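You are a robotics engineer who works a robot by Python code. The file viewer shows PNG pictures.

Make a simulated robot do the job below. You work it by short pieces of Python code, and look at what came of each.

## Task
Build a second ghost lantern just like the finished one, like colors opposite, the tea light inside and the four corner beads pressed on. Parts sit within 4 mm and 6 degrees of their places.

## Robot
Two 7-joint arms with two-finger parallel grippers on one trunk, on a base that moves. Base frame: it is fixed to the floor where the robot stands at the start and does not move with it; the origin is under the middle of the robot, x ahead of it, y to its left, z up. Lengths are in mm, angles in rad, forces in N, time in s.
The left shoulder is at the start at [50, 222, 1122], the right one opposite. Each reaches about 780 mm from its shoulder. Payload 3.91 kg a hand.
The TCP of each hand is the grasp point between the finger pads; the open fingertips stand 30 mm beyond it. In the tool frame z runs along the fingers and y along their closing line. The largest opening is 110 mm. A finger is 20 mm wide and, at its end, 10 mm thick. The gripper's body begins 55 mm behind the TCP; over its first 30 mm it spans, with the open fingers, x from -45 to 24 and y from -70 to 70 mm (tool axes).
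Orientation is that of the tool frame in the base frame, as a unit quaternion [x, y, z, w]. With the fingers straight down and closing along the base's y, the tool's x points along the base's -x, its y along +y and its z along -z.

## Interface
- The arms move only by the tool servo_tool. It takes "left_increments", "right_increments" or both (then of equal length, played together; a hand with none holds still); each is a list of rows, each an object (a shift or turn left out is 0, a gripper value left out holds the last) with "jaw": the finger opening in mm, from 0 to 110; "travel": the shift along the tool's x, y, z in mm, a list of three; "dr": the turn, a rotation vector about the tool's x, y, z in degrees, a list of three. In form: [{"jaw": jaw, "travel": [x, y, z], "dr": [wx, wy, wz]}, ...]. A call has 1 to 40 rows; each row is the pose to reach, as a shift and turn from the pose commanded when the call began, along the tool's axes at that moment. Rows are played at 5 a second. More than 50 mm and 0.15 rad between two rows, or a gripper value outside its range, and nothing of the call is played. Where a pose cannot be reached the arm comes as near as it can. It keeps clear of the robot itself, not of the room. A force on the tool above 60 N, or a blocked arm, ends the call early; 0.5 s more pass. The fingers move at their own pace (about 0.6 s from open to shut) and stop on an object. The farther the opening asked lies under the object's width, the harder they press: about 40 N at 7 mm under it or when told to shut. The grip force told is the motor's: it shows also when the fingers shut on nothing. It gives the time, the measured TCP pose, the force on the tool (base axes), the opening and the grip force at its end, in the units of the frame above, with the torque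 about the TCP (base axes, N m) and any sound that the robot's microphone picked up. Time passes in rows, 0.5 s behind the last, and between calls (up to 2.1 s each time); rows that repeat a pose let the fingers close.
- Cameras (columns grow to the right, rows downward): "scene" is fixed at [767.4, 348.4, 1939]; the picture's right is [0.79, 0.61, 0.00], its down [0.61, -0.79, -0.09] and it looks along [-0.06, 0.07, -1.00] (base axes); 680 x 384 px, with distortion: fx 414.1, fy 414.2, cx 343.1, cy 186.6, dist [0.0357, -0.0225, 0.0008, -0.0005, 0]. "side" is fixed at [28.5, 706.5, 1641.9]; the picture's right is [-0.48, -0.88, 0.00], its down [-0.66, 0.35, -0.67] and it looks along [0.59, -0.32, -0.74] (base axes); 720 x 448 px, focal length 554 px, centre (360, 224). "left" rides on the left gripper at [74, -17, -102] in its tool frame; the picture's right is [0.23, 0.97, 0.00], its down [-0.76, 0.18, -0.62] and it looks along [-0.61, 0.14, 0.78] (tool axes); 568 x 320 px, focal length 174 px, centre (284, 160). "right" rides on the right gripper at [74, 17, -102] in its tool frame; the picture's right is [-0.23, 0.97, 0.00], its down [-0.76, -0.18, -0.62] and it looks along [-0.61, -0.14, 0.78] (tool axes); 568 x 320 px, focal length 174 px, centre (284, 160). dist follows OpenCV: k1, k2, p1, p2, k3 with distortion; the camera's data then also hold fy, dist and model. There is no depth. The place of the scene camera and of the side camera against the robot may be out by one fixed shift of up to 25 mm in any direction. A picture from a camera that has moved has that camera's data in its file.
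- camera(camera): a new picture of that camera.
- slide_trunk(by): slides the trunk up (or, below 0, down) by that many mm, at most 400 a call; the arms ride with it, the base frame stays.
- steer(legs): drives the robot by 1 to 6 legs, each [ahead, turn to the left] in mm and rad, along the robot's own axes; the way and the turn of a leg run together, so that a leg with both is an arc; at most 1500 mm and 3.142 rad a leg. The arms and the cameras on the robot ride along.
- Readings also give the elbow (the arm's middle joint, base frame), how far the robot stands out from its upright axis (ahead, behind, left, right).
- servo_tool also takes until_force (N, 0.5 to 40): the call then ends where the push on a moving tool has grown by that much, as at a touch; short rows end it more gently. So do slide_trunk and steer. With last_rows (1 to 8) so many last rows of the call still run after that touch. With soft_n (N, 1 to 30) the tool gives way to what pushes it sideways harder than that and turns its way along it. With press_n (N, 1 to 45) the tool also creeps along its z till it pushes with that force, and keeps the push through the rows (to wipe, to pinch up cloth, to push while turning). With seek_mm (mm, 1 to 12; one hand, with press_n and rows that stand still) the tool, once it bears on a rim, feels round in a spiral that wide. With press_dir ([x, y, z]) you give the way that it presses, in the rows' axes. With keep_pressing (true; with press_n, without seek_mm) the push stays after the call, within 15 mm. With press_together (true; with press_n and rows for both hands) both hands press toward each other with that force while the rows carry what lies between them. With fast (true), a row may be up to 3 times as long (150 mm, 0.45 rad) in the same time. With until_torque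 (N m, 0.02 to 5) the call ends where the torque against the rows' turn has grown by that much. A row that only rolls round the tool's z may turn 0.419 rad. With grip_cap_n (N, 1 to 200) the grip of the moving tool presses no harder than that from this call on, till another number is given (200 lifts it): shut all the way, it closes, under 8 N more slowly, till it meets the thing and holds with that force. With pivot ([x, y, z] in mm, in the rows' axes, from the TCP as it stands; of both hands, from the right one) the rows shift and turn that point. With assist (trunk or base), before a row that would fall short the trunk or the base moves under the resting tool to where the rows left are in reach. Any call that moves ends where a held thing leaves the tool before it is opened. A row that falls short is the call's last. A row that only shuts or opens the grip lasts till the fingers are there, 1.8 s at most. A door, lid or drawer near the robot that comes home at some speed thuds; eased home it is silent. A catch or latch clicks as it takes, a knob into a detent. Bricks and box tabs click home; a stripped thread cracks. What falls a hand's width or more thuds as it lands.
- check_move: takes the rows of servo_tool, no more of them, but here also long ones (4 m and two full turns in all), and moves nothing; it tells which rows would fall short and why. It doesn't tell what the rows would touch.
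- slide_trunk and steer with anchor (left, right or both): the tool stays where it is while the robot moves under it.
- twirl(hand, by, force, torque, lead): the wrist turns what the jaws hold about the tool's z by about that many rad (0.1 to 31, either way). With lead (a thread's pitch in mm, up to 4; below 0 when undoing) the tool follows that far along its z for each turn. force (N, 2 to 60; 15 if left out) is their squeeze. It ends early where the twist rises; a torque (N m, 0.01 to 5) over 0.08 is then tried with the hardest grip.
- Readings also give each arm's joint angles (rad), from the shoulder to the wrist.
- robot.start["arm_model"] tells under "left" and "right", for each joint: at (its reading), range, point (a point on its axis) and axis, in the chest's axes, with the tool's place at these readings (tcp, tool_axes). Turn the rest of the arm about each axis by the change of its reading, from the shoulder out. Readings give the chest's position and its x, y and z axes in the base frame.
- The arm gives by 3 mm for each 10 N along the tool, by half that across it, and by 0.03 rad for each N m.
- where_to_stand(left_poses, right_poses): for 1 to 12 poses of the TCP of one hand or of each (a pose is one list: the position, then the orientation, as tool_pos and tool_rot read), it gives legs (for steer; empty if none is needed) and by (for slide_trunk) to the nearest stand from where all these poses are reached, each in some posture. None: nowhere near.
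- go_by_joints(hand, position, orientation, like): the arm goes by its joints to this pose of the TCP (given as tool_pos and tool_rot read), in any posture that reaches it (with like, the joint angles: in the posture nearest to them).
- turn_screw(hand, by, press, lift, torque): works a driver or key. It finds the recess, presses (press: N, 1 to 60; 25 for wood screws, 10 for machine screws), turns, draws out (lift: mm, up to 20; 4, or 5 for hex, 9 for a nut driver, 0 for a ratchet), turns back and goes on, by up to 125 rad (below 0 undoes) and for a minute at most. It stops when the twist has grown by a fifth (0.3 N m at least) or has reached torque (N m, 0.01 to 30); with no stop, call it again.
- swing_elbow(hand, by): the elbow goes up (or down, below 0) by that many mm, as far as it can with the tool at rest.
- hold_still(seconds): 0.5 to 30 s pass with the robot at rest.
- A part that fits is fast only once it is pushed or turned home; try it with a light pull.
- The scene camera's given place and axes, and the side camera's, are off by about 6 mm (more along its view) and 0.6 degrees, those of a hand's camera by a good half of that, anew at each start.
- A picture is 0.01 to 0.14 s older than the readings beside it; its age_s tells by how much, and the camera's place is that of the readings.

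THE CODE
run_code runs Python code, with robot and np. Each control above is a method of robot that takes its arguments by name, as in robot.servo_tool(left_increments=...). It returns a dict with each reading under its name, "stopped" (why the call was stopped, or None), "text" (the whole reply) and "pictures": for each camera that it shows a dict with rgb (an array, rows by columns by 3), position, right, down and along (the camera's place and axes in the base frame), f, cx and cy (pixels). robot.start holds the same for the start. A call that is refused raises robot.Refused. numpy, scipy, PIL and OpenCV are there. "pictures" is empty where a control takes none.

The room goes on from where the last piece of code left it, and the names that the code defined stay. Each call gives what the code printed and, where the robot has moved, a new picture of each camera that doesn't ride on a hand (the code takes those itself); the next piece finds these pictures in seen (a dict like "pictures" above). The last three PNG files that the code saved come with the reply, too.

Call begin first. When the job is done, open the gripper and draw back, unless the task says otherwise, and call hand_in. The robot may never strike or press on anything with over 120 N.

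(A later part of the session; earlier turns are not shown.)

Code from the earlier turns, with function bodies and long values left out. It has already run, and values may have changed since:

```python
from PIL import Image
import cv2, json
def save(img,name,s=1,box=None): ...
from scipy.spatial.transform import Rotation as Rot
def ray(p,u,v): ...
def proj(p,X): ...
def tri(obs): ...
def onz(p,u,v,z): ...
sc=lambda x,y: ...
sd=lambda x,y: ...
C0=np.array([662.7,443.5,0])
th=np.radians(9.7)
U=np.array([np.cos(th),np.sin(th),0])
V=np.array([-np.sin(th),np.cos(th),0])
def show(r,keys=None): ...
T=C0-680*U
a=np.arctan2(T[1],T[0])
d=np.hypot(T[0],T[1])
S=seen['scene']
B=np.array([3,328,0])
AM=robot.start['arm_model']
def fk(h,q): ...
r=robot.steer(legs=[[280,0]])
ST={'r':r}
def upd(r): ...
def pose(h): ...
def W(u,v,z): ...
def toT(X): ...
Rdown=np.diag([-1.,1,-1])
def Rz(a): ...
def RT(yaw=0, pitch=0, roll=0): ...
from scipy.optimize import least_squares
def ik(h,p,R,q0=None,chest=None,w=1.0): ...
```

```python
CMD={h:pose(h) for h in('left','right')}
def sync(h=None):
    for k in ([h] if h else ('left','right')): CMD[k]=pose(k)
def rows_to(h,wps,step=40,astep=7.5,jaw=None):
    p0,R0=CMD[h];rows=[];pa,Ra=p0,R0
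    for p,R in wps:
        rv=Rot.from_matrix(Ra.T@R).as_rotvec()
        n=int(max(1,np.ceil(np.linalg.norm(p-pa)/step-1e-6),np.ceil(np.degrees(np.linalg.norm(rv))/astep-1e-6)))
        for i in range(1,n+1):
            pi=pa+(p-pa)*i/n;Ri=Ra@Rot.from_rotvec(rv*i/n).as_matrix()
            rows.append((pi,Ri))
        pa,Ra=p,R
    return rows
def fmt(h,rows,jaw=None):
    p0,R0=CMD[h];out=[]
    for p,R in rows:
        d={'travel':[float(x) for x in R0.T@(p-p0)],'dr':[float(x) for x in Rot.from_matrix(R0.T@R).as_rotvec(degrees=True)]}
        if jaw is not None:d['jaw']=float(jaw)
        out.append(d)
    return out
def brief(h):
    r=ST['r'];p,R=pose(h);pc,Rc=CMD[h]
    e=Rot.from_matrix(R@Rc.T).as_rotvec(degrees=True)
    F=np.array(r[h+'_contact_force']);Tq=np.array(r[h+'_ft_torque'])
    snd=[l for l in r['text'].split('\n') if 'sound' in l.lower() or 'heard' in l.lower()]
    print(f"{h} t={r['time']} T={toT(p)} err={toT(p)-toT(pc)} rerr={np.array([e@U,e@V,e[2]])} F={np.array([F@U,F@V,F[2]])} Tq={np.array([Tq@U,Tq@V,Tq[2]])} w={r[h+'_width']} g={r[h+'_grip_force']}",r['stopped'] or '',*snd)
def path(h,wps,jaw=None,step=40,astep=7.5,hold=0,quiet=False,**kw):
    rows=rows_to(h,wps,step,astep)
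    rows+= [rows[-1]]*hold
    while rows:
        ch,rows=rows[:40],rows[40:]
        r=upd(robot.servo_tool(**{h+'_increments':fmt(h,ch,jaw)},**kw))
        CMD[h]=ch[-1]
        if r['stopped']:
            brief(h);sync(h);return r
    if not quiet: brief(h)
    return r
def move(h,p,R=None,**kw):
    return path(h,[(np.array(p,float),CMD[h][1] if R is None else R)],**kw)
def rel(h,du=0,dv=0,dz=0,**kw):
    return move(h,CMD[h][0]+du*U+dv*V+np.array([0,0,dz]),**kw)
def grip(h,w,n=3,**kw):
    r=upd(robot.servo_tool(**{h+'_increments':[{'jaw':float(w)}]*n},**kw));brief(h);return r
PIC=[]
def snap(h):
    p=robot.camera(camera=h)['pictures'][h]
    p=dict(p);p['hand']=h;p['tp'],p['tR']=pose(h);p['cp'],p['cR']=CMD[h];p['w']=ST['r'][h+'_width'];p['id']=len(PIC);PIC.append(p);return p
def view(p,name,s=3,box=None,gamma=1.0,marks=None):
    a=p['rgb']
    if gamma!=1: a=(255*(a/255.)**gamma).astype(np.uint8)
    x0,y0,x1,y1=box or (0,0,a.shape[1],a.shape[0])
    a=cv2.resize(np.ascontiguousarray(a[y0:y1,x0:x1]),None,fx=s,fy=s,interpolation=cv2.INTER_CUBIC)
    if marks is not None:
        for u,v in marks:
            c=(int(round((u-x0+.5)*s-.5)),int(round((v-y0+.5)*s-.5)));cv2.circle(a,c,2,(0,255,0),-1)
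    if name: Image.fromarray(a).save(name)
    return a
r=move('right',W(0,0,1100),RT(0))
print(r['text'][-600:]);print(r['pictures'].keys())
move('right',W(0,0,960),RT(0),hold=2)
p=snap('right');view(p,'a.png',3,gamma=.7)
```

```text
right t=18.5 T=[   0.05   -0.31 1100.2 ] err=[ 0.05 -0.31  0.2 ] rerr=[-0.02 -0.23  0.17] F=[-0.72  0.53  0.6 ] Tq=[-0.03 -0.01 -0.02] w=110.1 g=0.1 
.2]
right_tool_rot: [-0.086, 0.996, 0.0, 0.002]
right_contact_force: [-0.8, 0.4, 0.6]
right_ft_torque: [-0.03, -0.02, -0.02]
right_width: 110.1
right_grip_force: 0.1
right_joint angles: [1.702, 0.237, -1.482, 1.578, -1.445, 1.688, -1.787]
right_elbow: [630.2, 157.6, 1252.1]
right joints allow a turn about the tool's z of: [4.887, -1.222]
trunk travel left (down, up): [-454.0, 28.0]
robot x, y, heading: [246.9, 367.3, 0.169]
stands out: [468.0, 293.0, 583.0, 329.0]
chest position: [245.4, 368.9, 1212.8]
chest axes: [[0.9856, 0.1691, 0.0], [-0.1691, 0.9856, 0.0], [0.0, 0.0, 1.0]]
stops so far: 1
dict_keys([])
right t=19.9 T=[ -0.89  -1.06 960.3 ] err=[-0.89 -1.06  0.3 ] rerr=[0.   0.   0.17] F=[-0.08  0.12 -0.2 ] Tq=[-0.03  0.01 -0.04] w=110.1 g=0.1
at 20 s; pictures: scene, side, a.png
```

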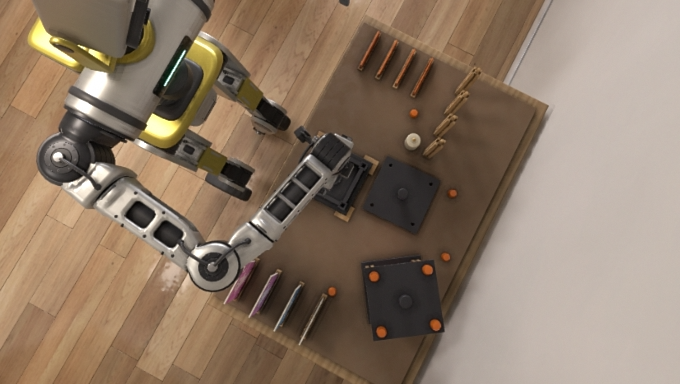

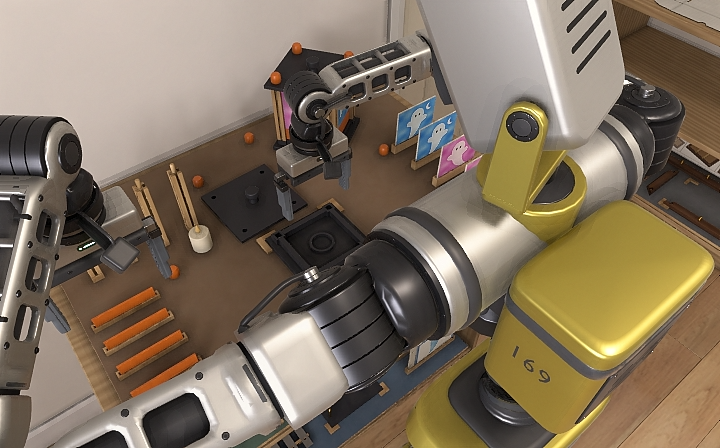

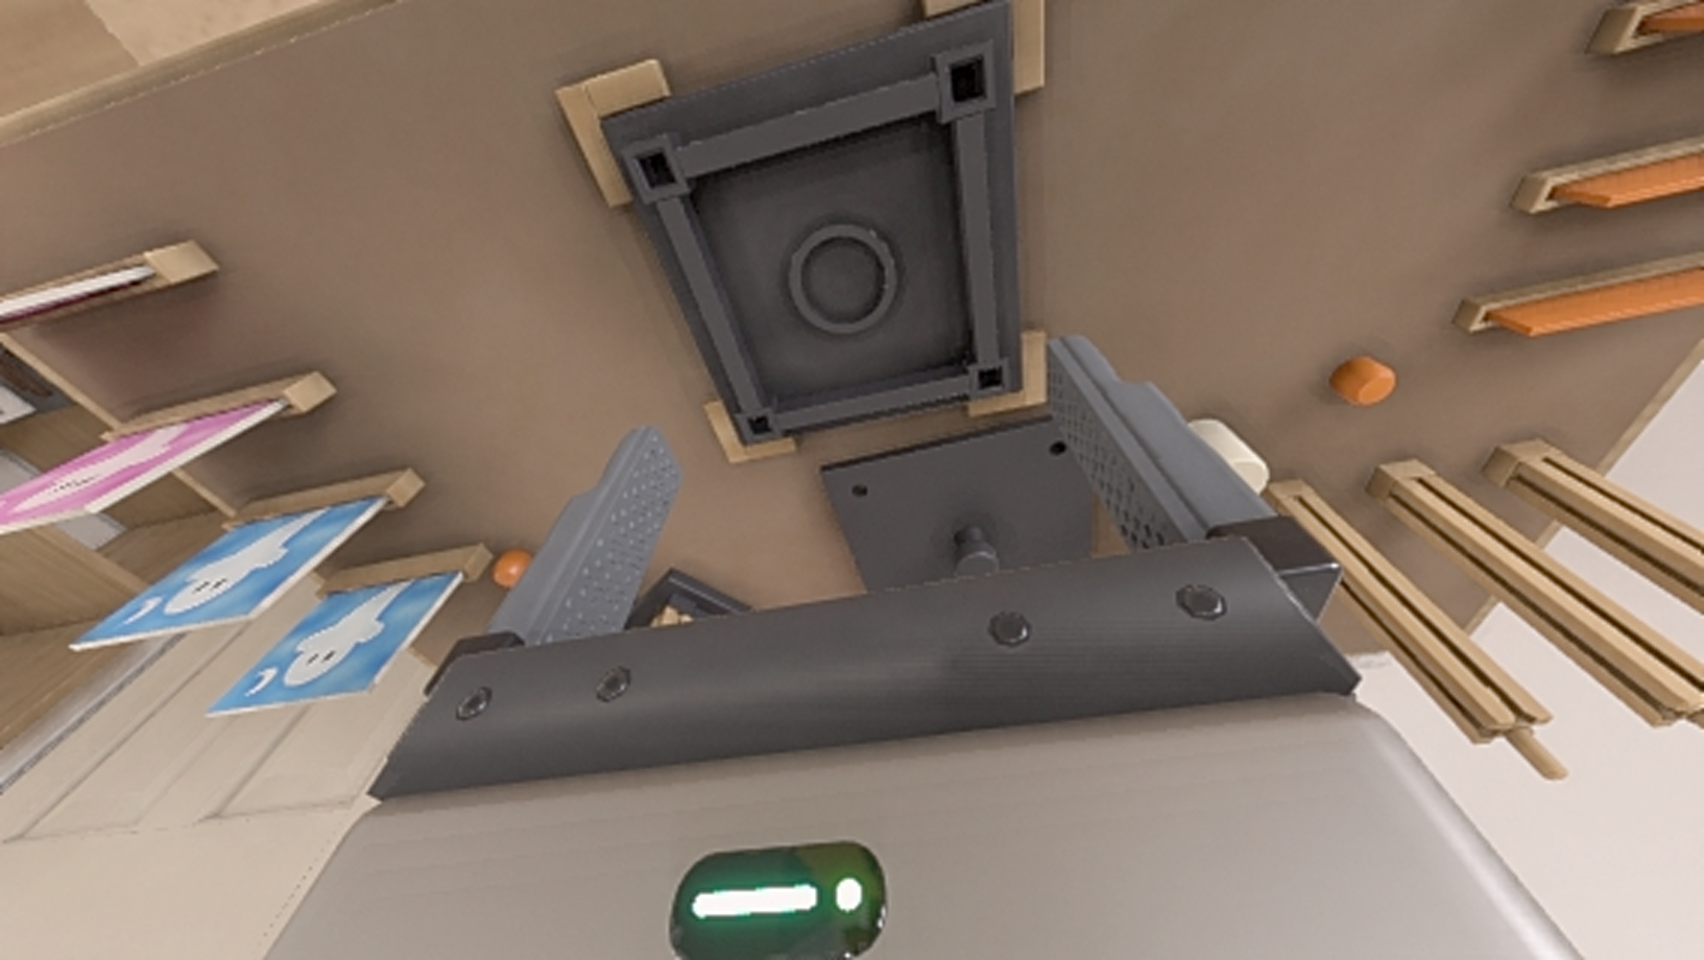

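```python
calR=[p]
for (u,v,z,yaw,pit) in [(10,10,930,40,0),(10,0,910,0,0),(0,-10,930,-45,0),(0,-10,920,-90,0),(-10,-10,930,-135,0),(-10,0,920,-180,0),(-10,10,930,-225,0),(0,0,1020,-180,0),(0,0,1020,-90,0),(0,0,1020,0,0),(-30,0,930,0,20)]:
    move('right',W(u,v,z),RT(yaw,pit),hold=3)
    calR.append(snap('right'))
def rect(p,z,cu=0,cv=0,half=100,s=4,cam=None,gamma=.6):
    n=int(2*half*s);g=(np.arange(n)+.5)/s-half
    vv,uu=np.meshgrid(cv-g,cu-g)
    X=C0+uu.reshape(-1,1)*U+vv.reshape(-1,1)*V+np.array([0,0,z])
    px=proj(cam or p,X).astype(np.float32).reshape(n,n,2)
    a=cv2.remap(p['rgb'],px[...,0],px[...,1],cv2.INTER_CUBIC)
    return (255*(a/255.)**gamma).astype(np.uint8)
def mosaic(ims,nc,name):
    ims=list(ims)
    while len(ims)%nc: ims.append(np.zeros_like(ims[0]))
    Image.fromarray(np.vstack([np.hstack(ims[i:i+nc]) for i in range(0,len(ims),nc)])).save(name)
mosaic([rect(q,837,half=105,s=2) for q in calR],4,'a.png')
```

```text
right t=21.7 T=[ 10.07   9.64 928.3 ] err=[ 0.07 -0.36 -1.7 ] rerr=[-0.17  0.19 -0.01] F=[0.38 0.44 0.6 ] Tq=[0.   0.01 0.  ] w=110.1 g=0.0 
right t=23.6 T=[ 12.57   1.71 909.9 ] err=[ 2.57  1.71 -0.1 ] rerr=[-0.21  0.25 -0.18] F=[-0.61 -0.61  0.2 ] Tq=[-0.04  0.02 -0.01] w=110.1 g=0.1 
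right t=25.5 T=[  1.95 -10.58 930.1 ] err=[ 1.95 -0.58  0.1 ] rerr=[ 0.15 -0.21 -0.08] F=[ 0.63  0.1  -0.4 ] Tq=[-0.04 -0.    0.  ] w=110.1 g=0.1 
right t=27.4 T=[  0.63  -9.95 921.3 ] err=[0.63 0.05 1.3 ] rerr=[-0.01 -0.16 -0.04] F=[-0.74  0.43  0.7 ] Tq=[-0.   -0.01 -0.05] w=110.1 g=0.0 
right t=29.3 T=[ -9.16  -9.69 929.7 ] err=[ 0.84  0.31 -0.3 ] rerr=[ 0.03 -0.11 -0.08] F=[-0.56  0.3   0.7 ] Tq=[ 0.    0.   -0.04] w=110.1 g=0.0 
right t=31.2 T=[-11.23   0.19 920.1 ] err=[-1.23  0.19  0.1 ] rerr=[-0.11  0.01 -0.06] F=[ 0.56 -0.3   0.1 ] Tq=[-0.01  0.    0.02] w=110.1 g=0.0 
right t=33.1 T=[-10.08  10.45 929.9 ] err=[-0.08  0.45 -0.1 ] rerr=[ 0.    0.   -0.08] F=[ 0.49 -0.08 -1.  ] Tq=[0.01 0.05 0.  ] w=110.1 g=0.1 
right t=35.0 T=[   0.69   -0.73 1020.8 ] err=[ 0.69 -0.73  0.8 ] rerr=[-0.01 -0.11 -0.06] F=[0.2  0.57 0.6 ] Tq=[ 0.01 -0.   -0.01] w=110.1 g=0.1 
right t=38.1 T=[   0.5     1.13 1019.9 ] err=[ 0.5   1.13 -0.1 ] rerr=[ 0.    0.   -0.04] F=[ 0.1  -0.63  0.  ] Tq=[-0.    0.03  0.05] w=110.1 g=0.1 
right t=41.2 T=[   0.3     1.17 1019.9 ] err=[ 0.3   1.17 -0.1 ] rerr=[ 0.24  0.09 -0.06] F=[0.25 0.26 0.3 ] Tq=[ 0.01 -0.    0.01] w=110.1 g=0.1 
right t=42.6 T=[-31.48   0.41 930.6 ] err=[-1.48  0.41  0.6 ] rerr=[-0.06 -0.11 -0.15] F=[-0.56 -0.92 -0.2 ] Tq=[-0.03  0.01 -0.02] w=110.1 g=0.0
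at 43 s; pictures: scene, side, a.png
```

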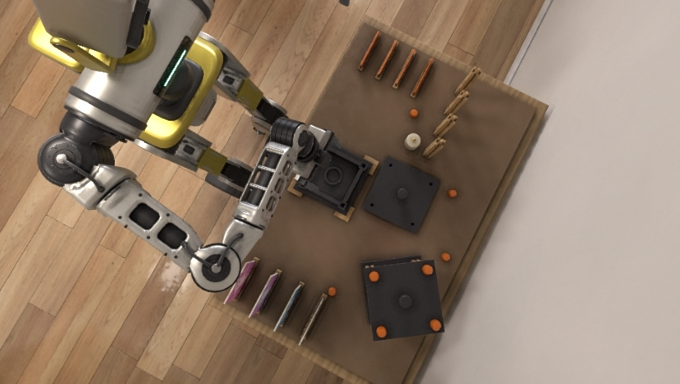

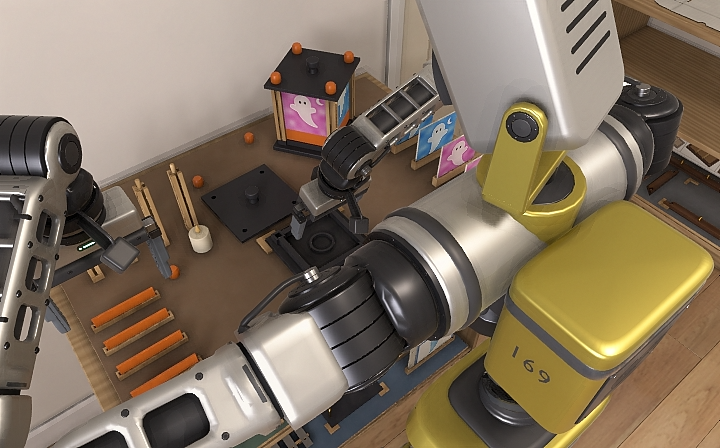

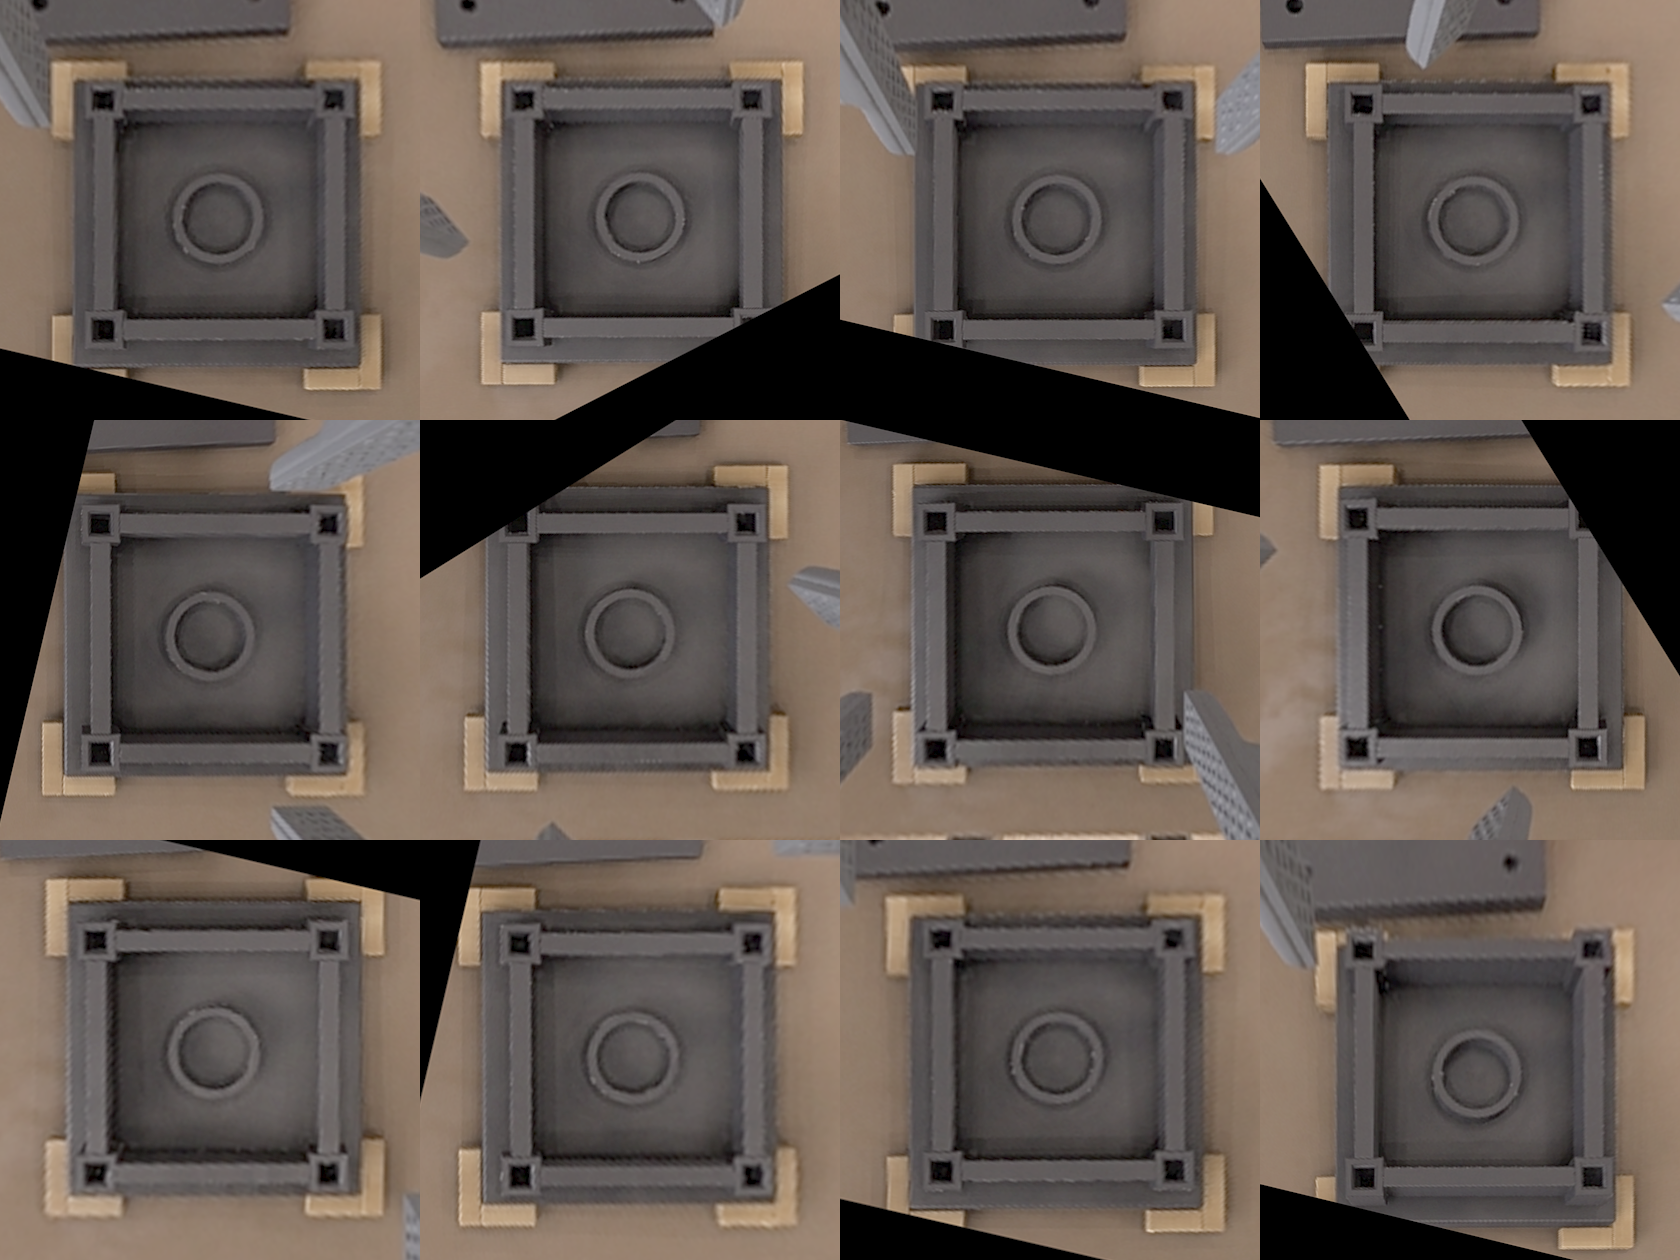

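```python
def camR(p): return np.array([p['right'],p['down'],p['along']]).T
for q in calR:
    print(q['cR'].T@(q['position']-q['cp']), q['tR'].T@(q['position']-q['tp']), Rot.from_matrix(q['cR'].T@camR(q)).as_rotvec(degrees=True))
def findhole(p,cu,cv,z,half=12,s=8,size=11.5,cam=None,dbg=None):
    a=rect(p,z,cu,cv,half,s,cam=cam,gamma=1).astype(float).mean(2)
    if (a==0).mean()>0.12: return None
    n=a.shape[0];g=(np.arange(n)+.5)/s-half
    m=np.maximum(np.abs(g)[:,None],np.abs(g)[None,:])
    k=int(8.5*s);gg=(np.arange(2*k)+.5)/s-8.5;mm=np.maximum(np.abs(gg)[:,None],np.abs(gg)[None,:])
    t=np.where(mm<size/2,0,1.).astype(np.float32)
    top=np.percentile(a[m<9],75)
    b=np.clip(a,top*.45,top).astype(np.float32)
    res=cv2.matchTemplate(b,t,cv2.TM_CCOEFF_NORMED);_,mx,_,(x,y)=cv2.minMaxLoc(res)
    u=cu-((y+k)/s-half);v=cv-((x+k)/s-half)
    if dbg is not None:
        im=rect(p,z,cu,cv,half,s,cam=cam,gamma=.5);h=int(size/2*s);cv2.rectangle(im,(x+k-h,y+k-h),(x+k+h,y+k+h),(0,255,0),1);dbg.append(im)
    return proj(cam or p,W(u,v,z))[0],mx,(u,v)
SK=[(58,58),(58,-62),(-62,-62),(-62,58)]
dbg=[];obsR=[]
for i,q in enumerate(calR):
    o=[]
    for j,(u,v) in enumerate(SK):
        f=findhole(q,u,v,827,dbg=dbg)
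        if f: obsR.append((q,j,f[0],f[1]));o.append((j,np.round(f[2],1).tolist(),round(f[1],2)))
    print(i,o)
mosaic(dbg,8,'a.png')
```

```text
[  73.07   16.45 -101.8 ] [  72.13   17.73 -101.5 ] [-27.38 -34.47  98.66]
[  73.6    16.22 -100.7 ] [  73.88   16.52 -102.07] [-27.42 -34.23  98.67]
[  71.48   18.42 -103.2 ] [  74.54   16.1  -103.04] [-27.15 -34.42  98.84]
[  73.01   18.34 -101.8 ] [  74.75   17.71 -101.67] [-27.44 -34.41  98.88]
[  74.48   18.63 -102.3 ] [  74.42   18.22 -100.97] [-27.41 -34.52  98.82]
[  74.82   17.69 -102.4 ] [  74.22   17.3  -102.55] [-27.37 -34.54  98.81]
[  73.47   16.23 -100.4 ] [  74.7    16.54 -100.28] [-27.49 -34.42  98.76]
[  75.07   16.66 -102.3 ] [  75.47   16.8  -102.4 ] [-27.38 -34.57  98.88]
[  73.71   18.08 -101.8 ] [  73.24   17.29 -100.85] [-27.36 -34.4   98.78]
[  74.1    18.14 -101.7 ] [  72.98   17.59 -101.8 ] [-27.47 -34.51  98.68]
[  73.64   17.86 -101.3 ] [  74.13   17.04 -101.21] [-27.61 -34.35  98.71]
[  74.43   16.77 -102.22] [  73.08   16.01 -101.32] [-27.4  -34.62  98.7 ]
0 [(0, [60.4, 55.1], 0.92), (1, [60.9, -65.5], 0.92), (2, [-59.4, -65.2], 0.94), (3, [-59.8, 55.1], 0.92)]
1 [(0, [60.2, 57.5], 0.91), (1, [60.8, -62.6], 0.95), (3, [-59.8, 57.4], 0.92)]
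2 [(0, [60.9, 55.8], 0.89), (1, [61.2, -65.5], 0.92), (2, [-60.2, -65.5], 0.92)]
3 [(0, [57.4, 54.5], 0.88), (1, [57.1, -65.5], 0.81), (2, [-63.0, -65.5], 0.74)]
4 [(0, [54.5, 54.8], 0.95), (1, [54.6, -65.5], 0.88), (2, [-65.5, -65.5], 0.81), (3, [-65.5, 54.8], 0.86)]
5 [(1, [54.5, -62.1], 0.75), (2, [-65.5, -62.1], 0.56), (3, [-65.5, 58.4], 0.56)]
6 [(0, [54.5, 61.4], 0.69), (1, [54.5, -58.9], 0.79), (2, [-65.5, -58.8], 0.78), (3, [-65.5, 61.4], 0.74)]
7 [(0, [56.6, 61.5], 0.85), (2, [-64.0, -58.6], 0.89), (3, [-64.1, 61.5], 0.85)]
8 [(0, [54.5, 59.9], 0.8), (1, [54.5, -60.4], 0.85), (2, [-65.5, -60.4], 0.79), (3, [-65.5, 60.1], 0.77)]
9 [(0, [54.5, 54.6], 0.94), (1, [54.6, -65.5], 0.91), (2, [-65.5, -65.5], 0.86), (3, [-65.5, 54.5], 0.88)]
10 [(0, [59.4, 55.9], 0.91), (1, [59.9, -64.6], 0.91), (2, [-60.0, -64.6], 0.93), (3, [-60.5, 55.6], 0.93)]
11 [(0, [60.9, 55.9], 0.9), (1, [61.5, -65.5], 0.87), (2, [-59.5, -65.5], 0.92), (3, [-60.0, 55.5], 0.92)]
at 43 s; pictures: a.png
```

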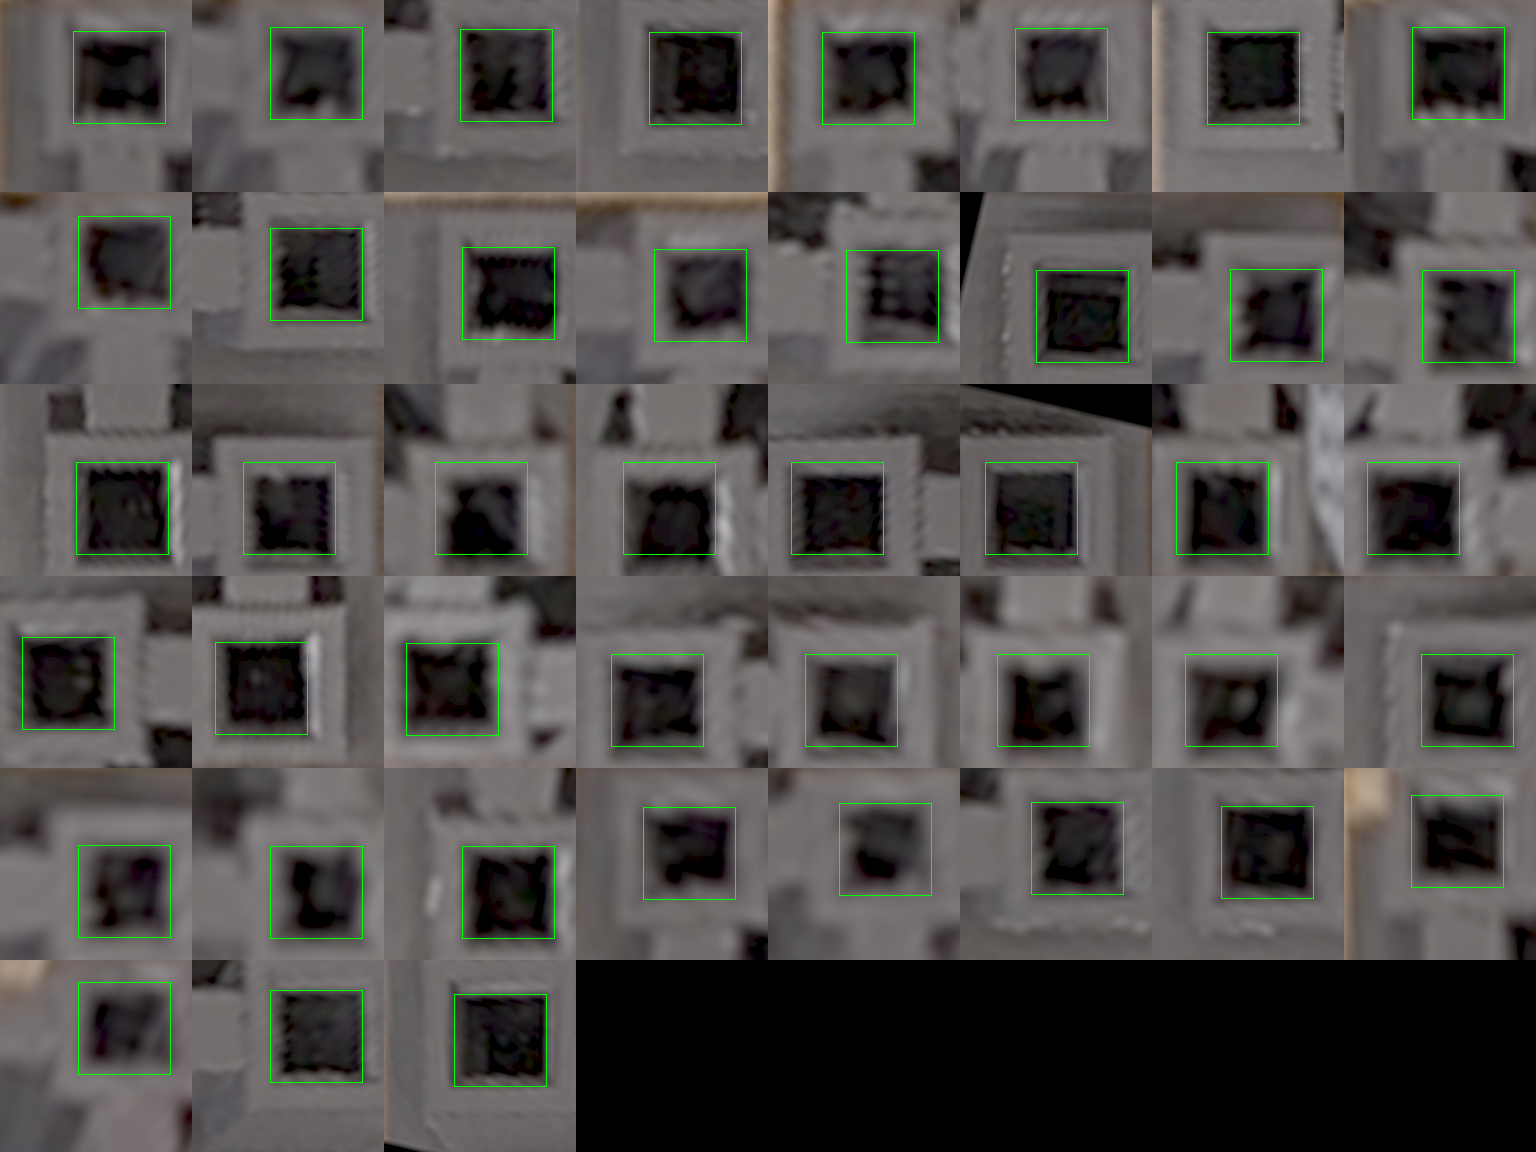

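```python
def getobs(cal,SK,z,camf=lambda q:q,half=16):
    obs=[]
    for i,q in enumerate(cal):
        for j,(u,v) in enumerate(SK):
            f=findhole(q,u,v,z,half=half,size=10.5,cam=camf(q))
            if f and f[1]>.8: obs.append((q,j,f[0],f[1]))
    return obs
obsR=getobs(calR,SK,827);print(len(obsR))
NOM={}
NOM['right']=(np.array([74,17,-102.]),Rot.from_matrix(np.array([q['cR'].T@camR(q) for q in calR])).mean().as_matrix())
def basepose(q,mode):
    t,Rm=NOM[q['hand']]
    if mode=='cam': R=camR(q)@Rm.T;return np.array(q['position'])-R@t,R
    if mode=='cmd': return q['cp'],q['cR']
    if mode=='tcp': return q['tp'],q['tR']
def mkcam(q,x,mode='cam'):
    t,Rm=NOM[q['hand']];p,R=basepose(q,mode)
    Rc=R@Rot.from_rotvec(np.radians(x[3:6])).as_matrix()@Rm
    return dict(position=p+R@(t+x[:3]),right=Rc[:,0],down=Rc[:,1],along=Rc[:,2],f=q['f'],cx=q['cx']+(x[6] if len(x)>6 else 0),cy=q['cy']+(x[7] if len(x)>6 else 0),rgb=q['rgb'])
def ba(obs,mode,n=6):
    def f(x):
        X=x[n:].reshape(-1,3)
        return np.r_[np.concatenate([proj(mkcam(q,x[:n],mode),W(*X[j]))[0]-px for q,j,px,_ in obs]),x[:3]*.05,x[3:6]*.3]
    s=least_squares(f,np.r_[np.zeros(n),np.array([(u,v,827) for u,v in SK]).ravel()],loss='soft_l1',f_scale=.5)
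    print(mode,'rms',np.sqrt((s.fun[:-6]**2).mean()).round(3),'x',s.x[:n]);print(s.x[n:].reshape(-1,3))
    return s
for m in('cam','cmd','tcp'): s=ba(obsR,m)
s=ba(obsR,'cam',8)
```

```text
33
cam rms 0.248 x [2.37 4.1  2.42 0.22 0.03 0.51]
[[ 56.94  57.13 826.35]
 [ 56.49 -62.67 825.96]
 [-63.02 -61.19 827.25]
 [-62.31  57.94 827.62]]
cmd rms 0.424 x [ 2.02  2.58 -2.32 -0.35  0.11  0.89]
[[ 57.27  56.92 829.28]
 [ 55.52 -63.65 828.98]
 [-64.71 -61.19 830.42]
 [-62.61  59.13 830.28]]
tcp rms 0.434 x [ 5.68  0.54  4.22  0.07 -0.61 -1.71]
[[ 54.96  59.37 824.47]
 [ 58.67 -60.88 825.  ]
 [-61.35 -63.28 826.22]
 [-65.33  56.15 825.41]]
cam rms 0.247 x [ 2.54  4.07  2.22  0.35  0.16  0.5  -0.57 -0.46]
[[ 56.97  57.3  826.42]
 [ 56.67 -62.62 826.19]
 [-63.12 -61.48 827.22]
 [-62.53  57.94 827.65]]
at 43 s; pictures: none, as the robot has not moved
```

```python
s=ba(obsR,'cam');CAL={'right':s.x[:6]}
cam=lambda q:mkcam(q,CAL[q['hand']])
SK=[(57,57),(56.5,-62.7),(-63,-61.5),(-62.3,58)]
obsR=getobs(calR,SK,827,cam,half=11);print(len(obsR))
s=ba(obsR,'cam');CAL['right']=s.x[:6]
path('right',[(W(-20,-20,1080),RT(0)),(W(-60,-280,1100),RT(-30))])
print(toT(CMD['left'][0]))
path('left',[(W(-50,250,1120),RT(0)),(W(0,0,1080),RT(0))])
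print(ST['r']['left_joint angles'],[l for l in ST['r']['text'].split('\n') if 'allow' in l])
```

```text
cam rms 0.248 x [2.37 4.1  2.42 0.22 0.03 0.51]
[[ 56.94  57.13 826.35]
 [ 56.49 -62.67 825.96]
 [-63.02 -61.19 827.25]
 [-62.31  57.94 827.62]]
36
cam rms 0.288 x [ 2.57  4.24  1.45  0.22 -0.    0.6 ]
[[ 57.26  57.15 826.93]
 [ 56.13 -62.52 827.15]
 [-63.37 -61.17 827.88]
 [-62.5   58.26 827.44]]
right t=45.3 T=[ -60.22 -281.07 1099.9 ] err=[-0.22 -1.07 -0.1 ] rerr=[ 0.58 -0.09  0.26] F=[ 0.33  0.15 -0.5 ] Tq=[-0.02  0.02  0.03] w=110.1 g=0.1 
[-128.28  359.96 1133.3 ]
left t=48.8 T=[  -0.55   -2.04 1079.7 ] err=[-0.55 -2.04 -0.3 ] rerr=[ 0.    0.   -0.06] F=[ 0.1   0.59 -0.4 ] Tq=[-0.01 -0.02  0.02] w=110.0 g=0.0 
[1.604, 0.25, -1.447, 1.604, 1.607, -1.702, 1.36] ["left joints allow a turn about the tool's z of: [4.363, -1.571]"]
at 49 s; pictures: scene, side
```

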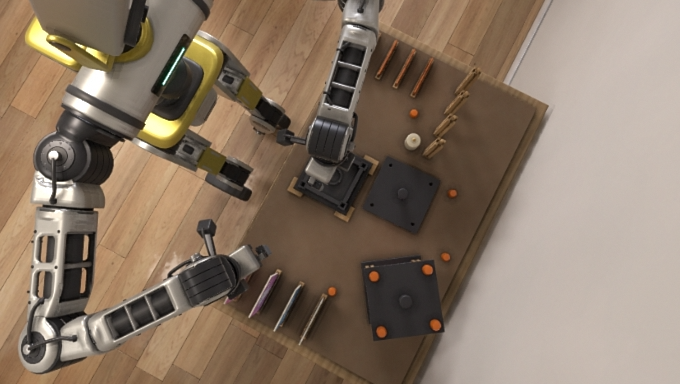

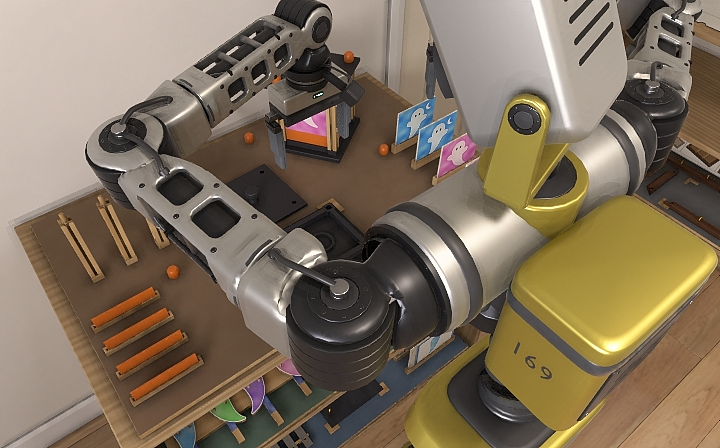

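```python
calL=[]
for (u,v,z,yaw,pit) in [(0,0,1000,0,0),(-10,0,940,0,0),(-10,10,930,45,0),(0,10,935,80,0),(-10,0,915,0,0),(-10,-10,930,-45,0),(0,-10,930,-90,0),(0,-10,930,-135,0),(0,0,930,-180,0),(0,10,930,-225,0),(0,0,1000,-180,0),(0,0,1000,-90,0),(-30,0,930,0,0),(-30,0,915,0,25),(0,0,920,0,-12)]:
    move('left',W(u,v,z),RT(yaw,pit),hold=3,quiet=True)
    calL.append(snap('left'))
NOM['left']=(np.array([74,-17,-102.]),Rot.from_matrix(np.array([q['cR'].T@camR(q) for q in calL])).mean().as_matrix())
obsL=getobs(calL,SK,827,half=18);print(len(obsL))
s=ba(obsL,'cam');CAL['left']=s.x[:6]
obsL=getobs(calL,SK,827,cam,half=11);print(len(obsL))
s=ba(obsL,'cam');CAL['left']=s.x[:6]
s=ba(obsL,'cmd');s=ba(obsL,'tcp')
move('left',W(0,0,1000),RT(0))
mosaic([rect(q,827,half=90,s=2,cam=cam(q)) for q in calL],5,'a.png')
```

```text
54
cam rms 0.54 x [ 0.22  1.31 -2.22  0.28  0.23 -0.06]
[[ 55.95  56.73 828.22]
 [ 55.45 -63.22 827.95]
 [-64.65 -61.87 828.06]
 [-63.78  57.88 828.32]]
57
cam rms 0.549 x [ 0.57  1.13 -2.87  0.27  0.18 -0.13]
[[ 56.03  56.98 828.37]
 [ 55.71 -63.34 828.11]
 [-64.62 -62.09 828.42]
 [-63.91  57.84 828.33]]
cmd rms 0.623 x [-1.59 -0.52 -2.38 -0.12  0.72  0.22]
[[ 55.83  56.85 827.46]
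 [ 54.41 -63.06 827.3 ]
 [-65.24 -61.14 827.95]
 [-63.67  58.62 827.68]]
tcp rms 0.611 x [-0.46 -0.28 -2.1   0.01  0.36 -0.26]
[[ 56.67  57.73 827.37]
 [ 56.14 -62.34 827.72]
 [-63.55 -61.54 827.55]
 [-63.28  58.3  827.23]]
left t=79.6 T=[  2.73   0.55 999.1 ] err=[ 2.73  0.55 -0.9 ] rerr=[-0.01 -0.11  0.17] F=[ 0.41 -0.58 -1.  ] Tq=[-0.    0.04  0.  ] w=110.0 g=0.1
at 80 s; pictures: scene, side, a.png
```

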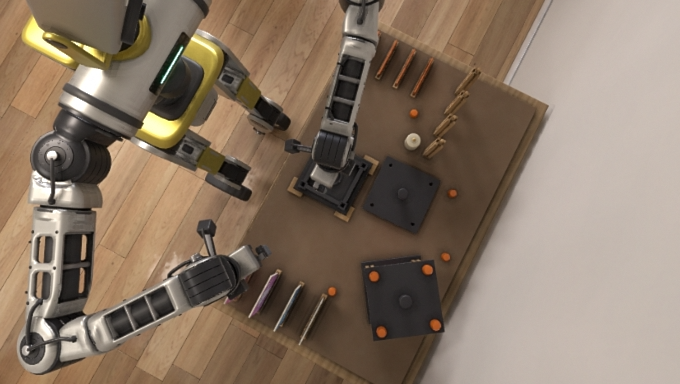

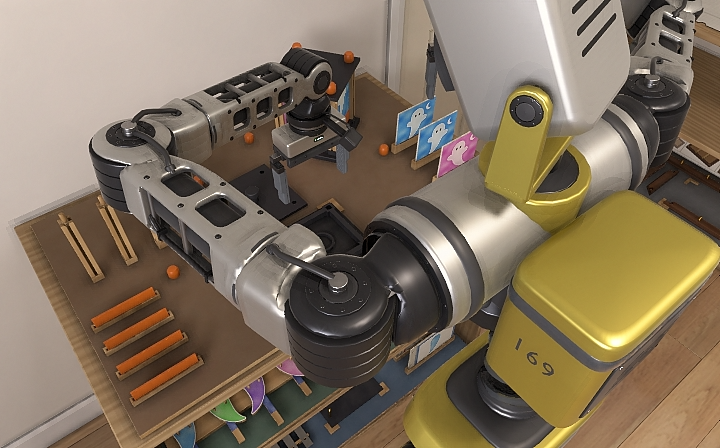

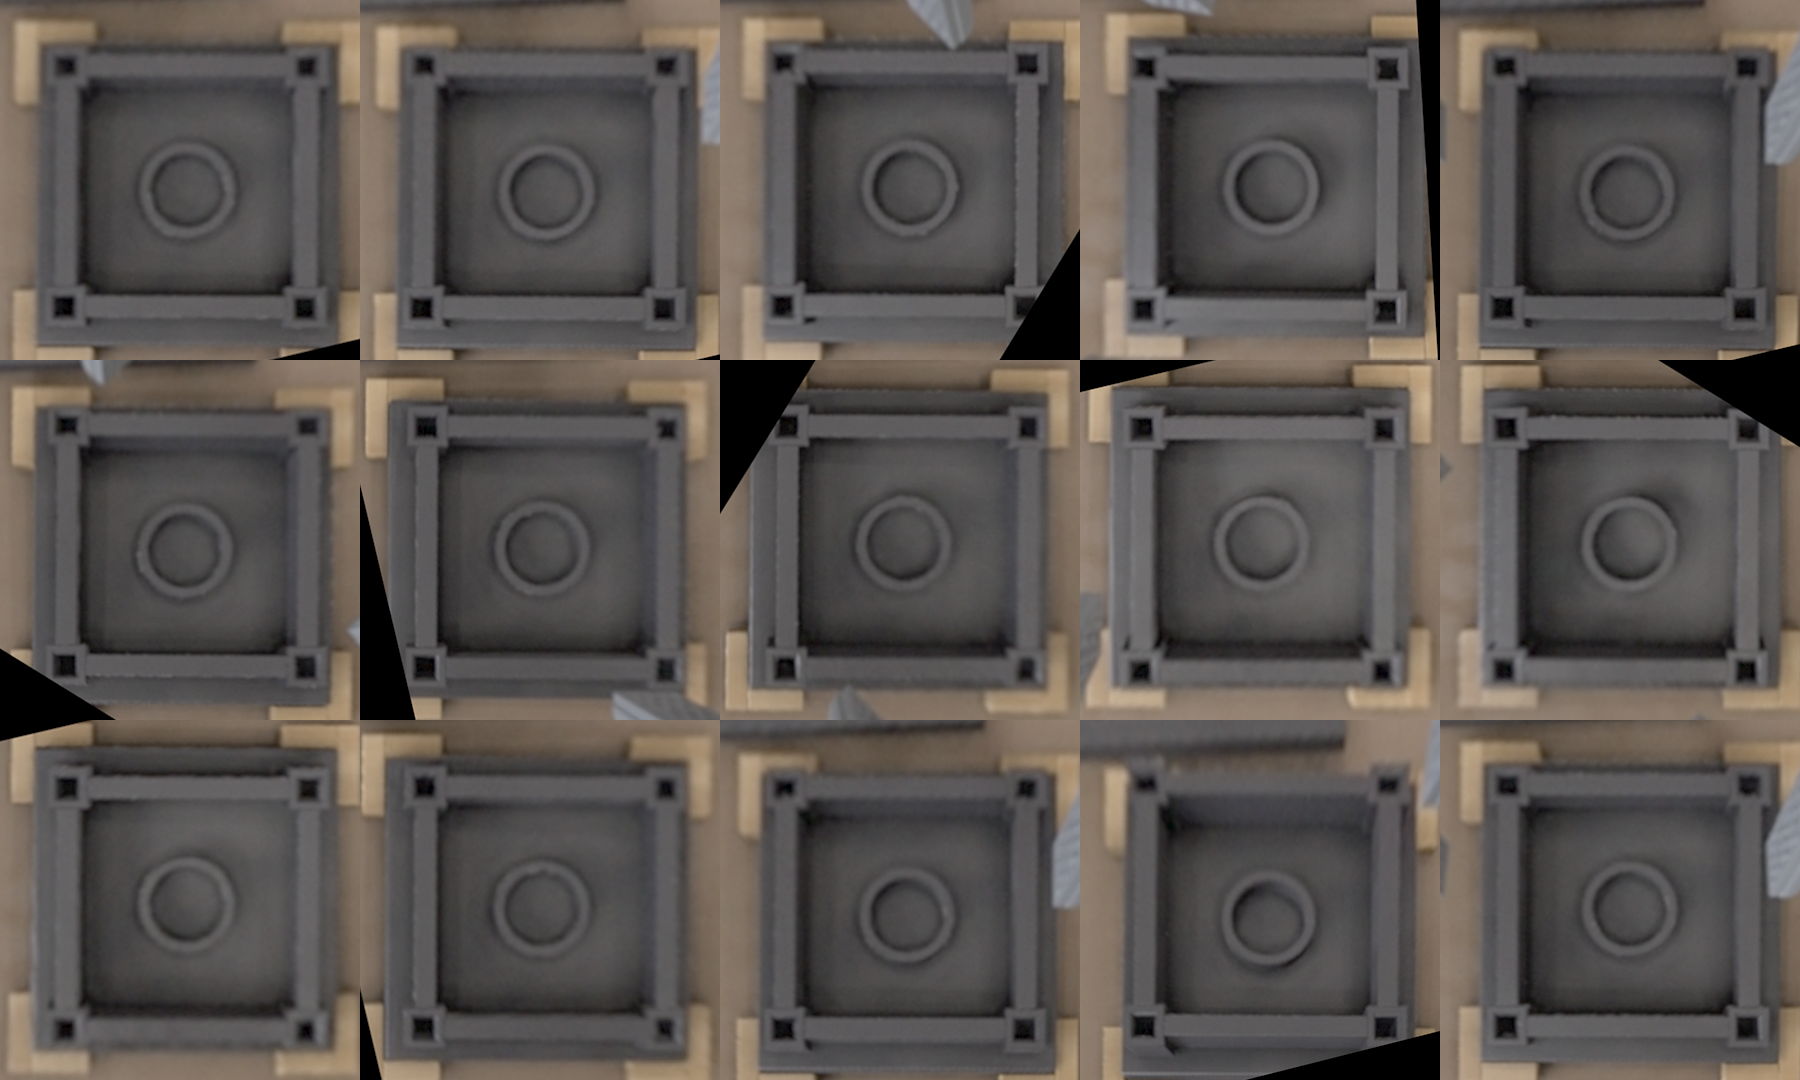

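```python
def perview(obs,cal,h):
    SQ=np.array([(56.5,57,827.5),(55.8,-63,827.5),(-64.1,-61.8,827.5),(-63.3,58.1,827.5)])
    for q in cal:
        o=[x for x in obs if x[0] is q]
        if len(o)<3: continue
        def f(d):
            c=mkcam(q,CAL[h]);c['position']=c['position']+d[0]*U+d[1]*V+[0,0,d[2]]
            return np.concatenate([proj(c,W(*SQ[j]))[0]-px for _,j,px,_ in o])
        s=least_squares(f,np.zeros(3))
        pc=basepose(q,'cam')[0]
        print(q['id'],len(o),'vis-cam',s.x,'cam-cmd',toT(pc)-toT(q['cp']),'tcp-cmd',toT(q['tp'])-toT(q['cp']),'vis-cmd',s.x+toT(pc)-toT(q['cp']),np.abs(s.fun).max().round(2))
perview(obsL,calL,'left');perview(obsR,calR,'right')
for i in range(3):
    q=snap('left');print(q['position'],q['along'],q['tp'])
for i in range(4):
    r=upd(robot.hold_still(seconds=0.5));q=snap('left');print(q['position'],q['along'],q['tp'],r['left_joint angles'])
```

```text
12 4 vis-cam [ 0.14  0.32 -0.8 ] cam-cmd [-0.8  -0.05 -0.93] tcp-cmd [-0.21  0.54 -1.2 ] vis-cmd [-0.66  0.27 -1.73] 0.16
13 4 vis-cam [ 0.95 -0.28 -2.07] cam-cmd [-2.57 -1.81  1.12] tcp-cmd [-2.09 -1.28 -0.4 ] vis-cmd [-1.63 -2.09 -0.95] 0.29
14 3 vis-cam [-0.32  0.53 -2.57] cam-cmd [ 1.48 -1.73  2.02] tcp-cmd [ 1.54 -0.74  1.1 ] vis-cmd [ 1.16 -1.2  -0.55] 0.33
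15 4 vis-cam [ 0.94  0.89 -1.45] cam-cmd [ 1.43 -0.77  0.72] tcp-cmd [ 2.16 -0.33 -0.8 ] vis-cmd [ 2.37  0.11 -0.73] 0.19
16 4 vis-cam [ 0.76  0.06 -1.11] cam-cmd [ 0.32 -1.57 -0.84] tcp-cmd [ 0.84 -0.16 -1.5 ] vis-cmd [ 1.08 -1.51 -1.95] 0.14
17 4 vis-cam [-0.45  0.66 -0.04] cam-cmd [ 0.86 -1.63 -0.99] tcp-cmd [ 0.73 -2.11 -0.9 ] vis-cmd [ 0.41 -0.97 -1.03] 0.31
18 4 vis-cam [ 0.63  0.14 -0.65] cam-cmd [ 0.68 -0.76  0.01] tcp-cmd [1.8  0.36 1.8 ] vis-cmd [ 1.32 -0.62 -0.64] 0.28
19 3 vis-cam [ 0.03  0.17 -1.35] cam-cmd [ 0.33 -0.35 -0.19] tcp-cmd [1.95 0.03 0.8 ] vis-cmd [ 0.36 -0.19 -1.55] 0.29
20 4 vis-cam [ 0.65 -1.71 -1.02] cam-cmd [0.56 1.81 0.37] tcp-cmd [ 1.25  0.19 -0.1 ] vis-cmd [ 1.21  0.1  -0.66] 0.25
21 3 vis-cam [ 0.64  0.76 -1.35] cam-cmd [ 0.14  0.4  -0.1 ] tcp-cmd [ 1.79  1.66 -0.3 ] vis-cmd [ 0.78  1.16 -1.45] 0.15
22 4 vis-cam [ 0.69  0.61 -1.19] cam-cmd [ 0.28 -0.59 -0.16] tcp-cmd [ 0.68  0.39 -1.3 ] vis-cmd [ 0.97  0.02 -1.35] 0.27
23 4 vis-cam [ 0.64 -0.57 -0.96] cam-cmd [-0.16  0.09 -0.19] tcp-cmd [ 1.42  1.18 -1.4 ] vis-cmd [ 0.48 -0.48 -1.15] 0.15
24 4 vis-cam [ 1.34 -0.11 -0.65] cam-cmd [ 0.32 -0.83 -0.06] tcp-cmd [ 2.79 -0.73  0.2 ] vis-cmd [ 1.66 -0.94 -0.71] 0.29
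25 4 vis-cam [ 0.53  0.43 -1.11] cam-cmd [ 1.1  -1.37  0.79] tcp-cmd [0.59 0.06 1.  ] vis-cmd [ 1.62 -0.95 -0.32] 0.26
26 4 vis-cam [-0.12  1.32 -1.15] cam-cmd [ 0.92 -1.36  0.01] tcp-cmd [ 0.61  1.21 -1.1 ] vis-cmd [ 0.8  -0.04 -1.14] 0.48
0 3 vis-cam [-1.31  0.16  1.06] cam-cmd [ 0.94 -0.54 -0.18] tcp-cmd [-0.89 -1.06  0.3 ] vis-cmd [-0.37 -0.38  0.88] 0.11
1 3 vis-cam [-0.53 -0.22  1.54] cam-cmd [ 0.43 -0.13 -1.48] tcp-cmd [ 0.07 -0.36 -1.7 ] vis-cmd [-0.1  -0.35  0.06] 0.16
2 3 vis-cam [-0.81 -0.45 -0.43] cam-cmd [2.15 1.16 0.97] tcp-cmd [ 2.57  1.71 -0.1 ] vis-cmd [1.35 0.7  0.55] 0.13
3 3 vis-cam [-0.43 -0.44  0.21] cam-cmd [ 1.66  0.29 -0.23] tcp-cmd [ 1.95 -0.58  0.1 ] vis-cmd [ 1.23 -0.14 -0.02] 0.32
4 3 vis-cam [-1.06 -0.08  0.41] cam-cmd [1.51 0.45 0.34] tcp-cmd [0.63 0.05 1.3 ] vis-cmd [0.45 0.37 0.75] 0.42
5 3 vis-cam [-0.65 -0.79  0.48] cam-cmd [0.91 0.21 0.44] tcp-cmd [ 0.84  0.31 -0.3 ] vis-cmd [ 0.26 -0.58  0.92] 0.2
8 4 vis-cam [-0.4   0.09  0.22] cam-cmd [-0.18 -1.09 -0.28] tcp-cmd [ 0.69 -0.73  0.8 ] vis-cmd [-0.57 -1.01 -0.05] 0.13
9 4 vis-cam [-0.46  0.01  0.23] cam-cmd [ 1.17 -0.05 -0.2 ] tcp-cmd [ 0.5   1.13 -0.1 ] vis-cmd [ 0.72 -0.04  0.04] 0.28
10 4 vis-cam [-0.61 -0.3   1.17] cam-cmd [ 0.54  1.28 -0.64] tcp-cmd [ 0.3   1.17 -0.1 ] vis-cmd [-0.07  0.98  0.52] 0.13
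11 4 vis-cam [-1.1  -0.27  0.74] cam-cmd [-0.38 -0.46  0.26] tcp-cmd [-1.48  0.41  0.6 ] vis-cmd [-1.48 -0.73  1.  ] 0.26
[ 594.8  413.8 1101.7] [ 0.58  0.24 -0.78] [665.3 444.5 999.1]
[ 594.8  413.8 1101.7] [ 0.58  0.24 -0.78] [665.3 444.5 999.1]
[ 594.8  413.8 1101.7] [ 0.58  0.24 -0.78] [665.3 444.5 999.1]
[ 594.7  413.9 1102.2] [ 0.58  0.24 -0.78] [665.1 444.5 999.4] [1.581, 0.255, -1.702, 1.606, 1.574, -1.442, 1.349]
[ 593.7  414.1 1101.1] [ 0.58  0.24 -0.78] [665.  444.4 999.2] [1.58, 0.255, -1.702, 1.604, 1.574, -1.44, 1.349]
[ 593.7  414.  1101. ] [ 0.58  0.24 -0.78] [665.  444.4 999.2] [1.58, 0.255, -1.702, 1.604, 1.574, -1.44, 1.349]
[ 593.7  414.  1101.1] [ 0.58  0.24 -0.78] [665.  444.4 999.2] [1.58, 0.255, -1.702, 1.604, 1.574, -1.44, 1.349]
at 82 s; pictures: scene, side
```

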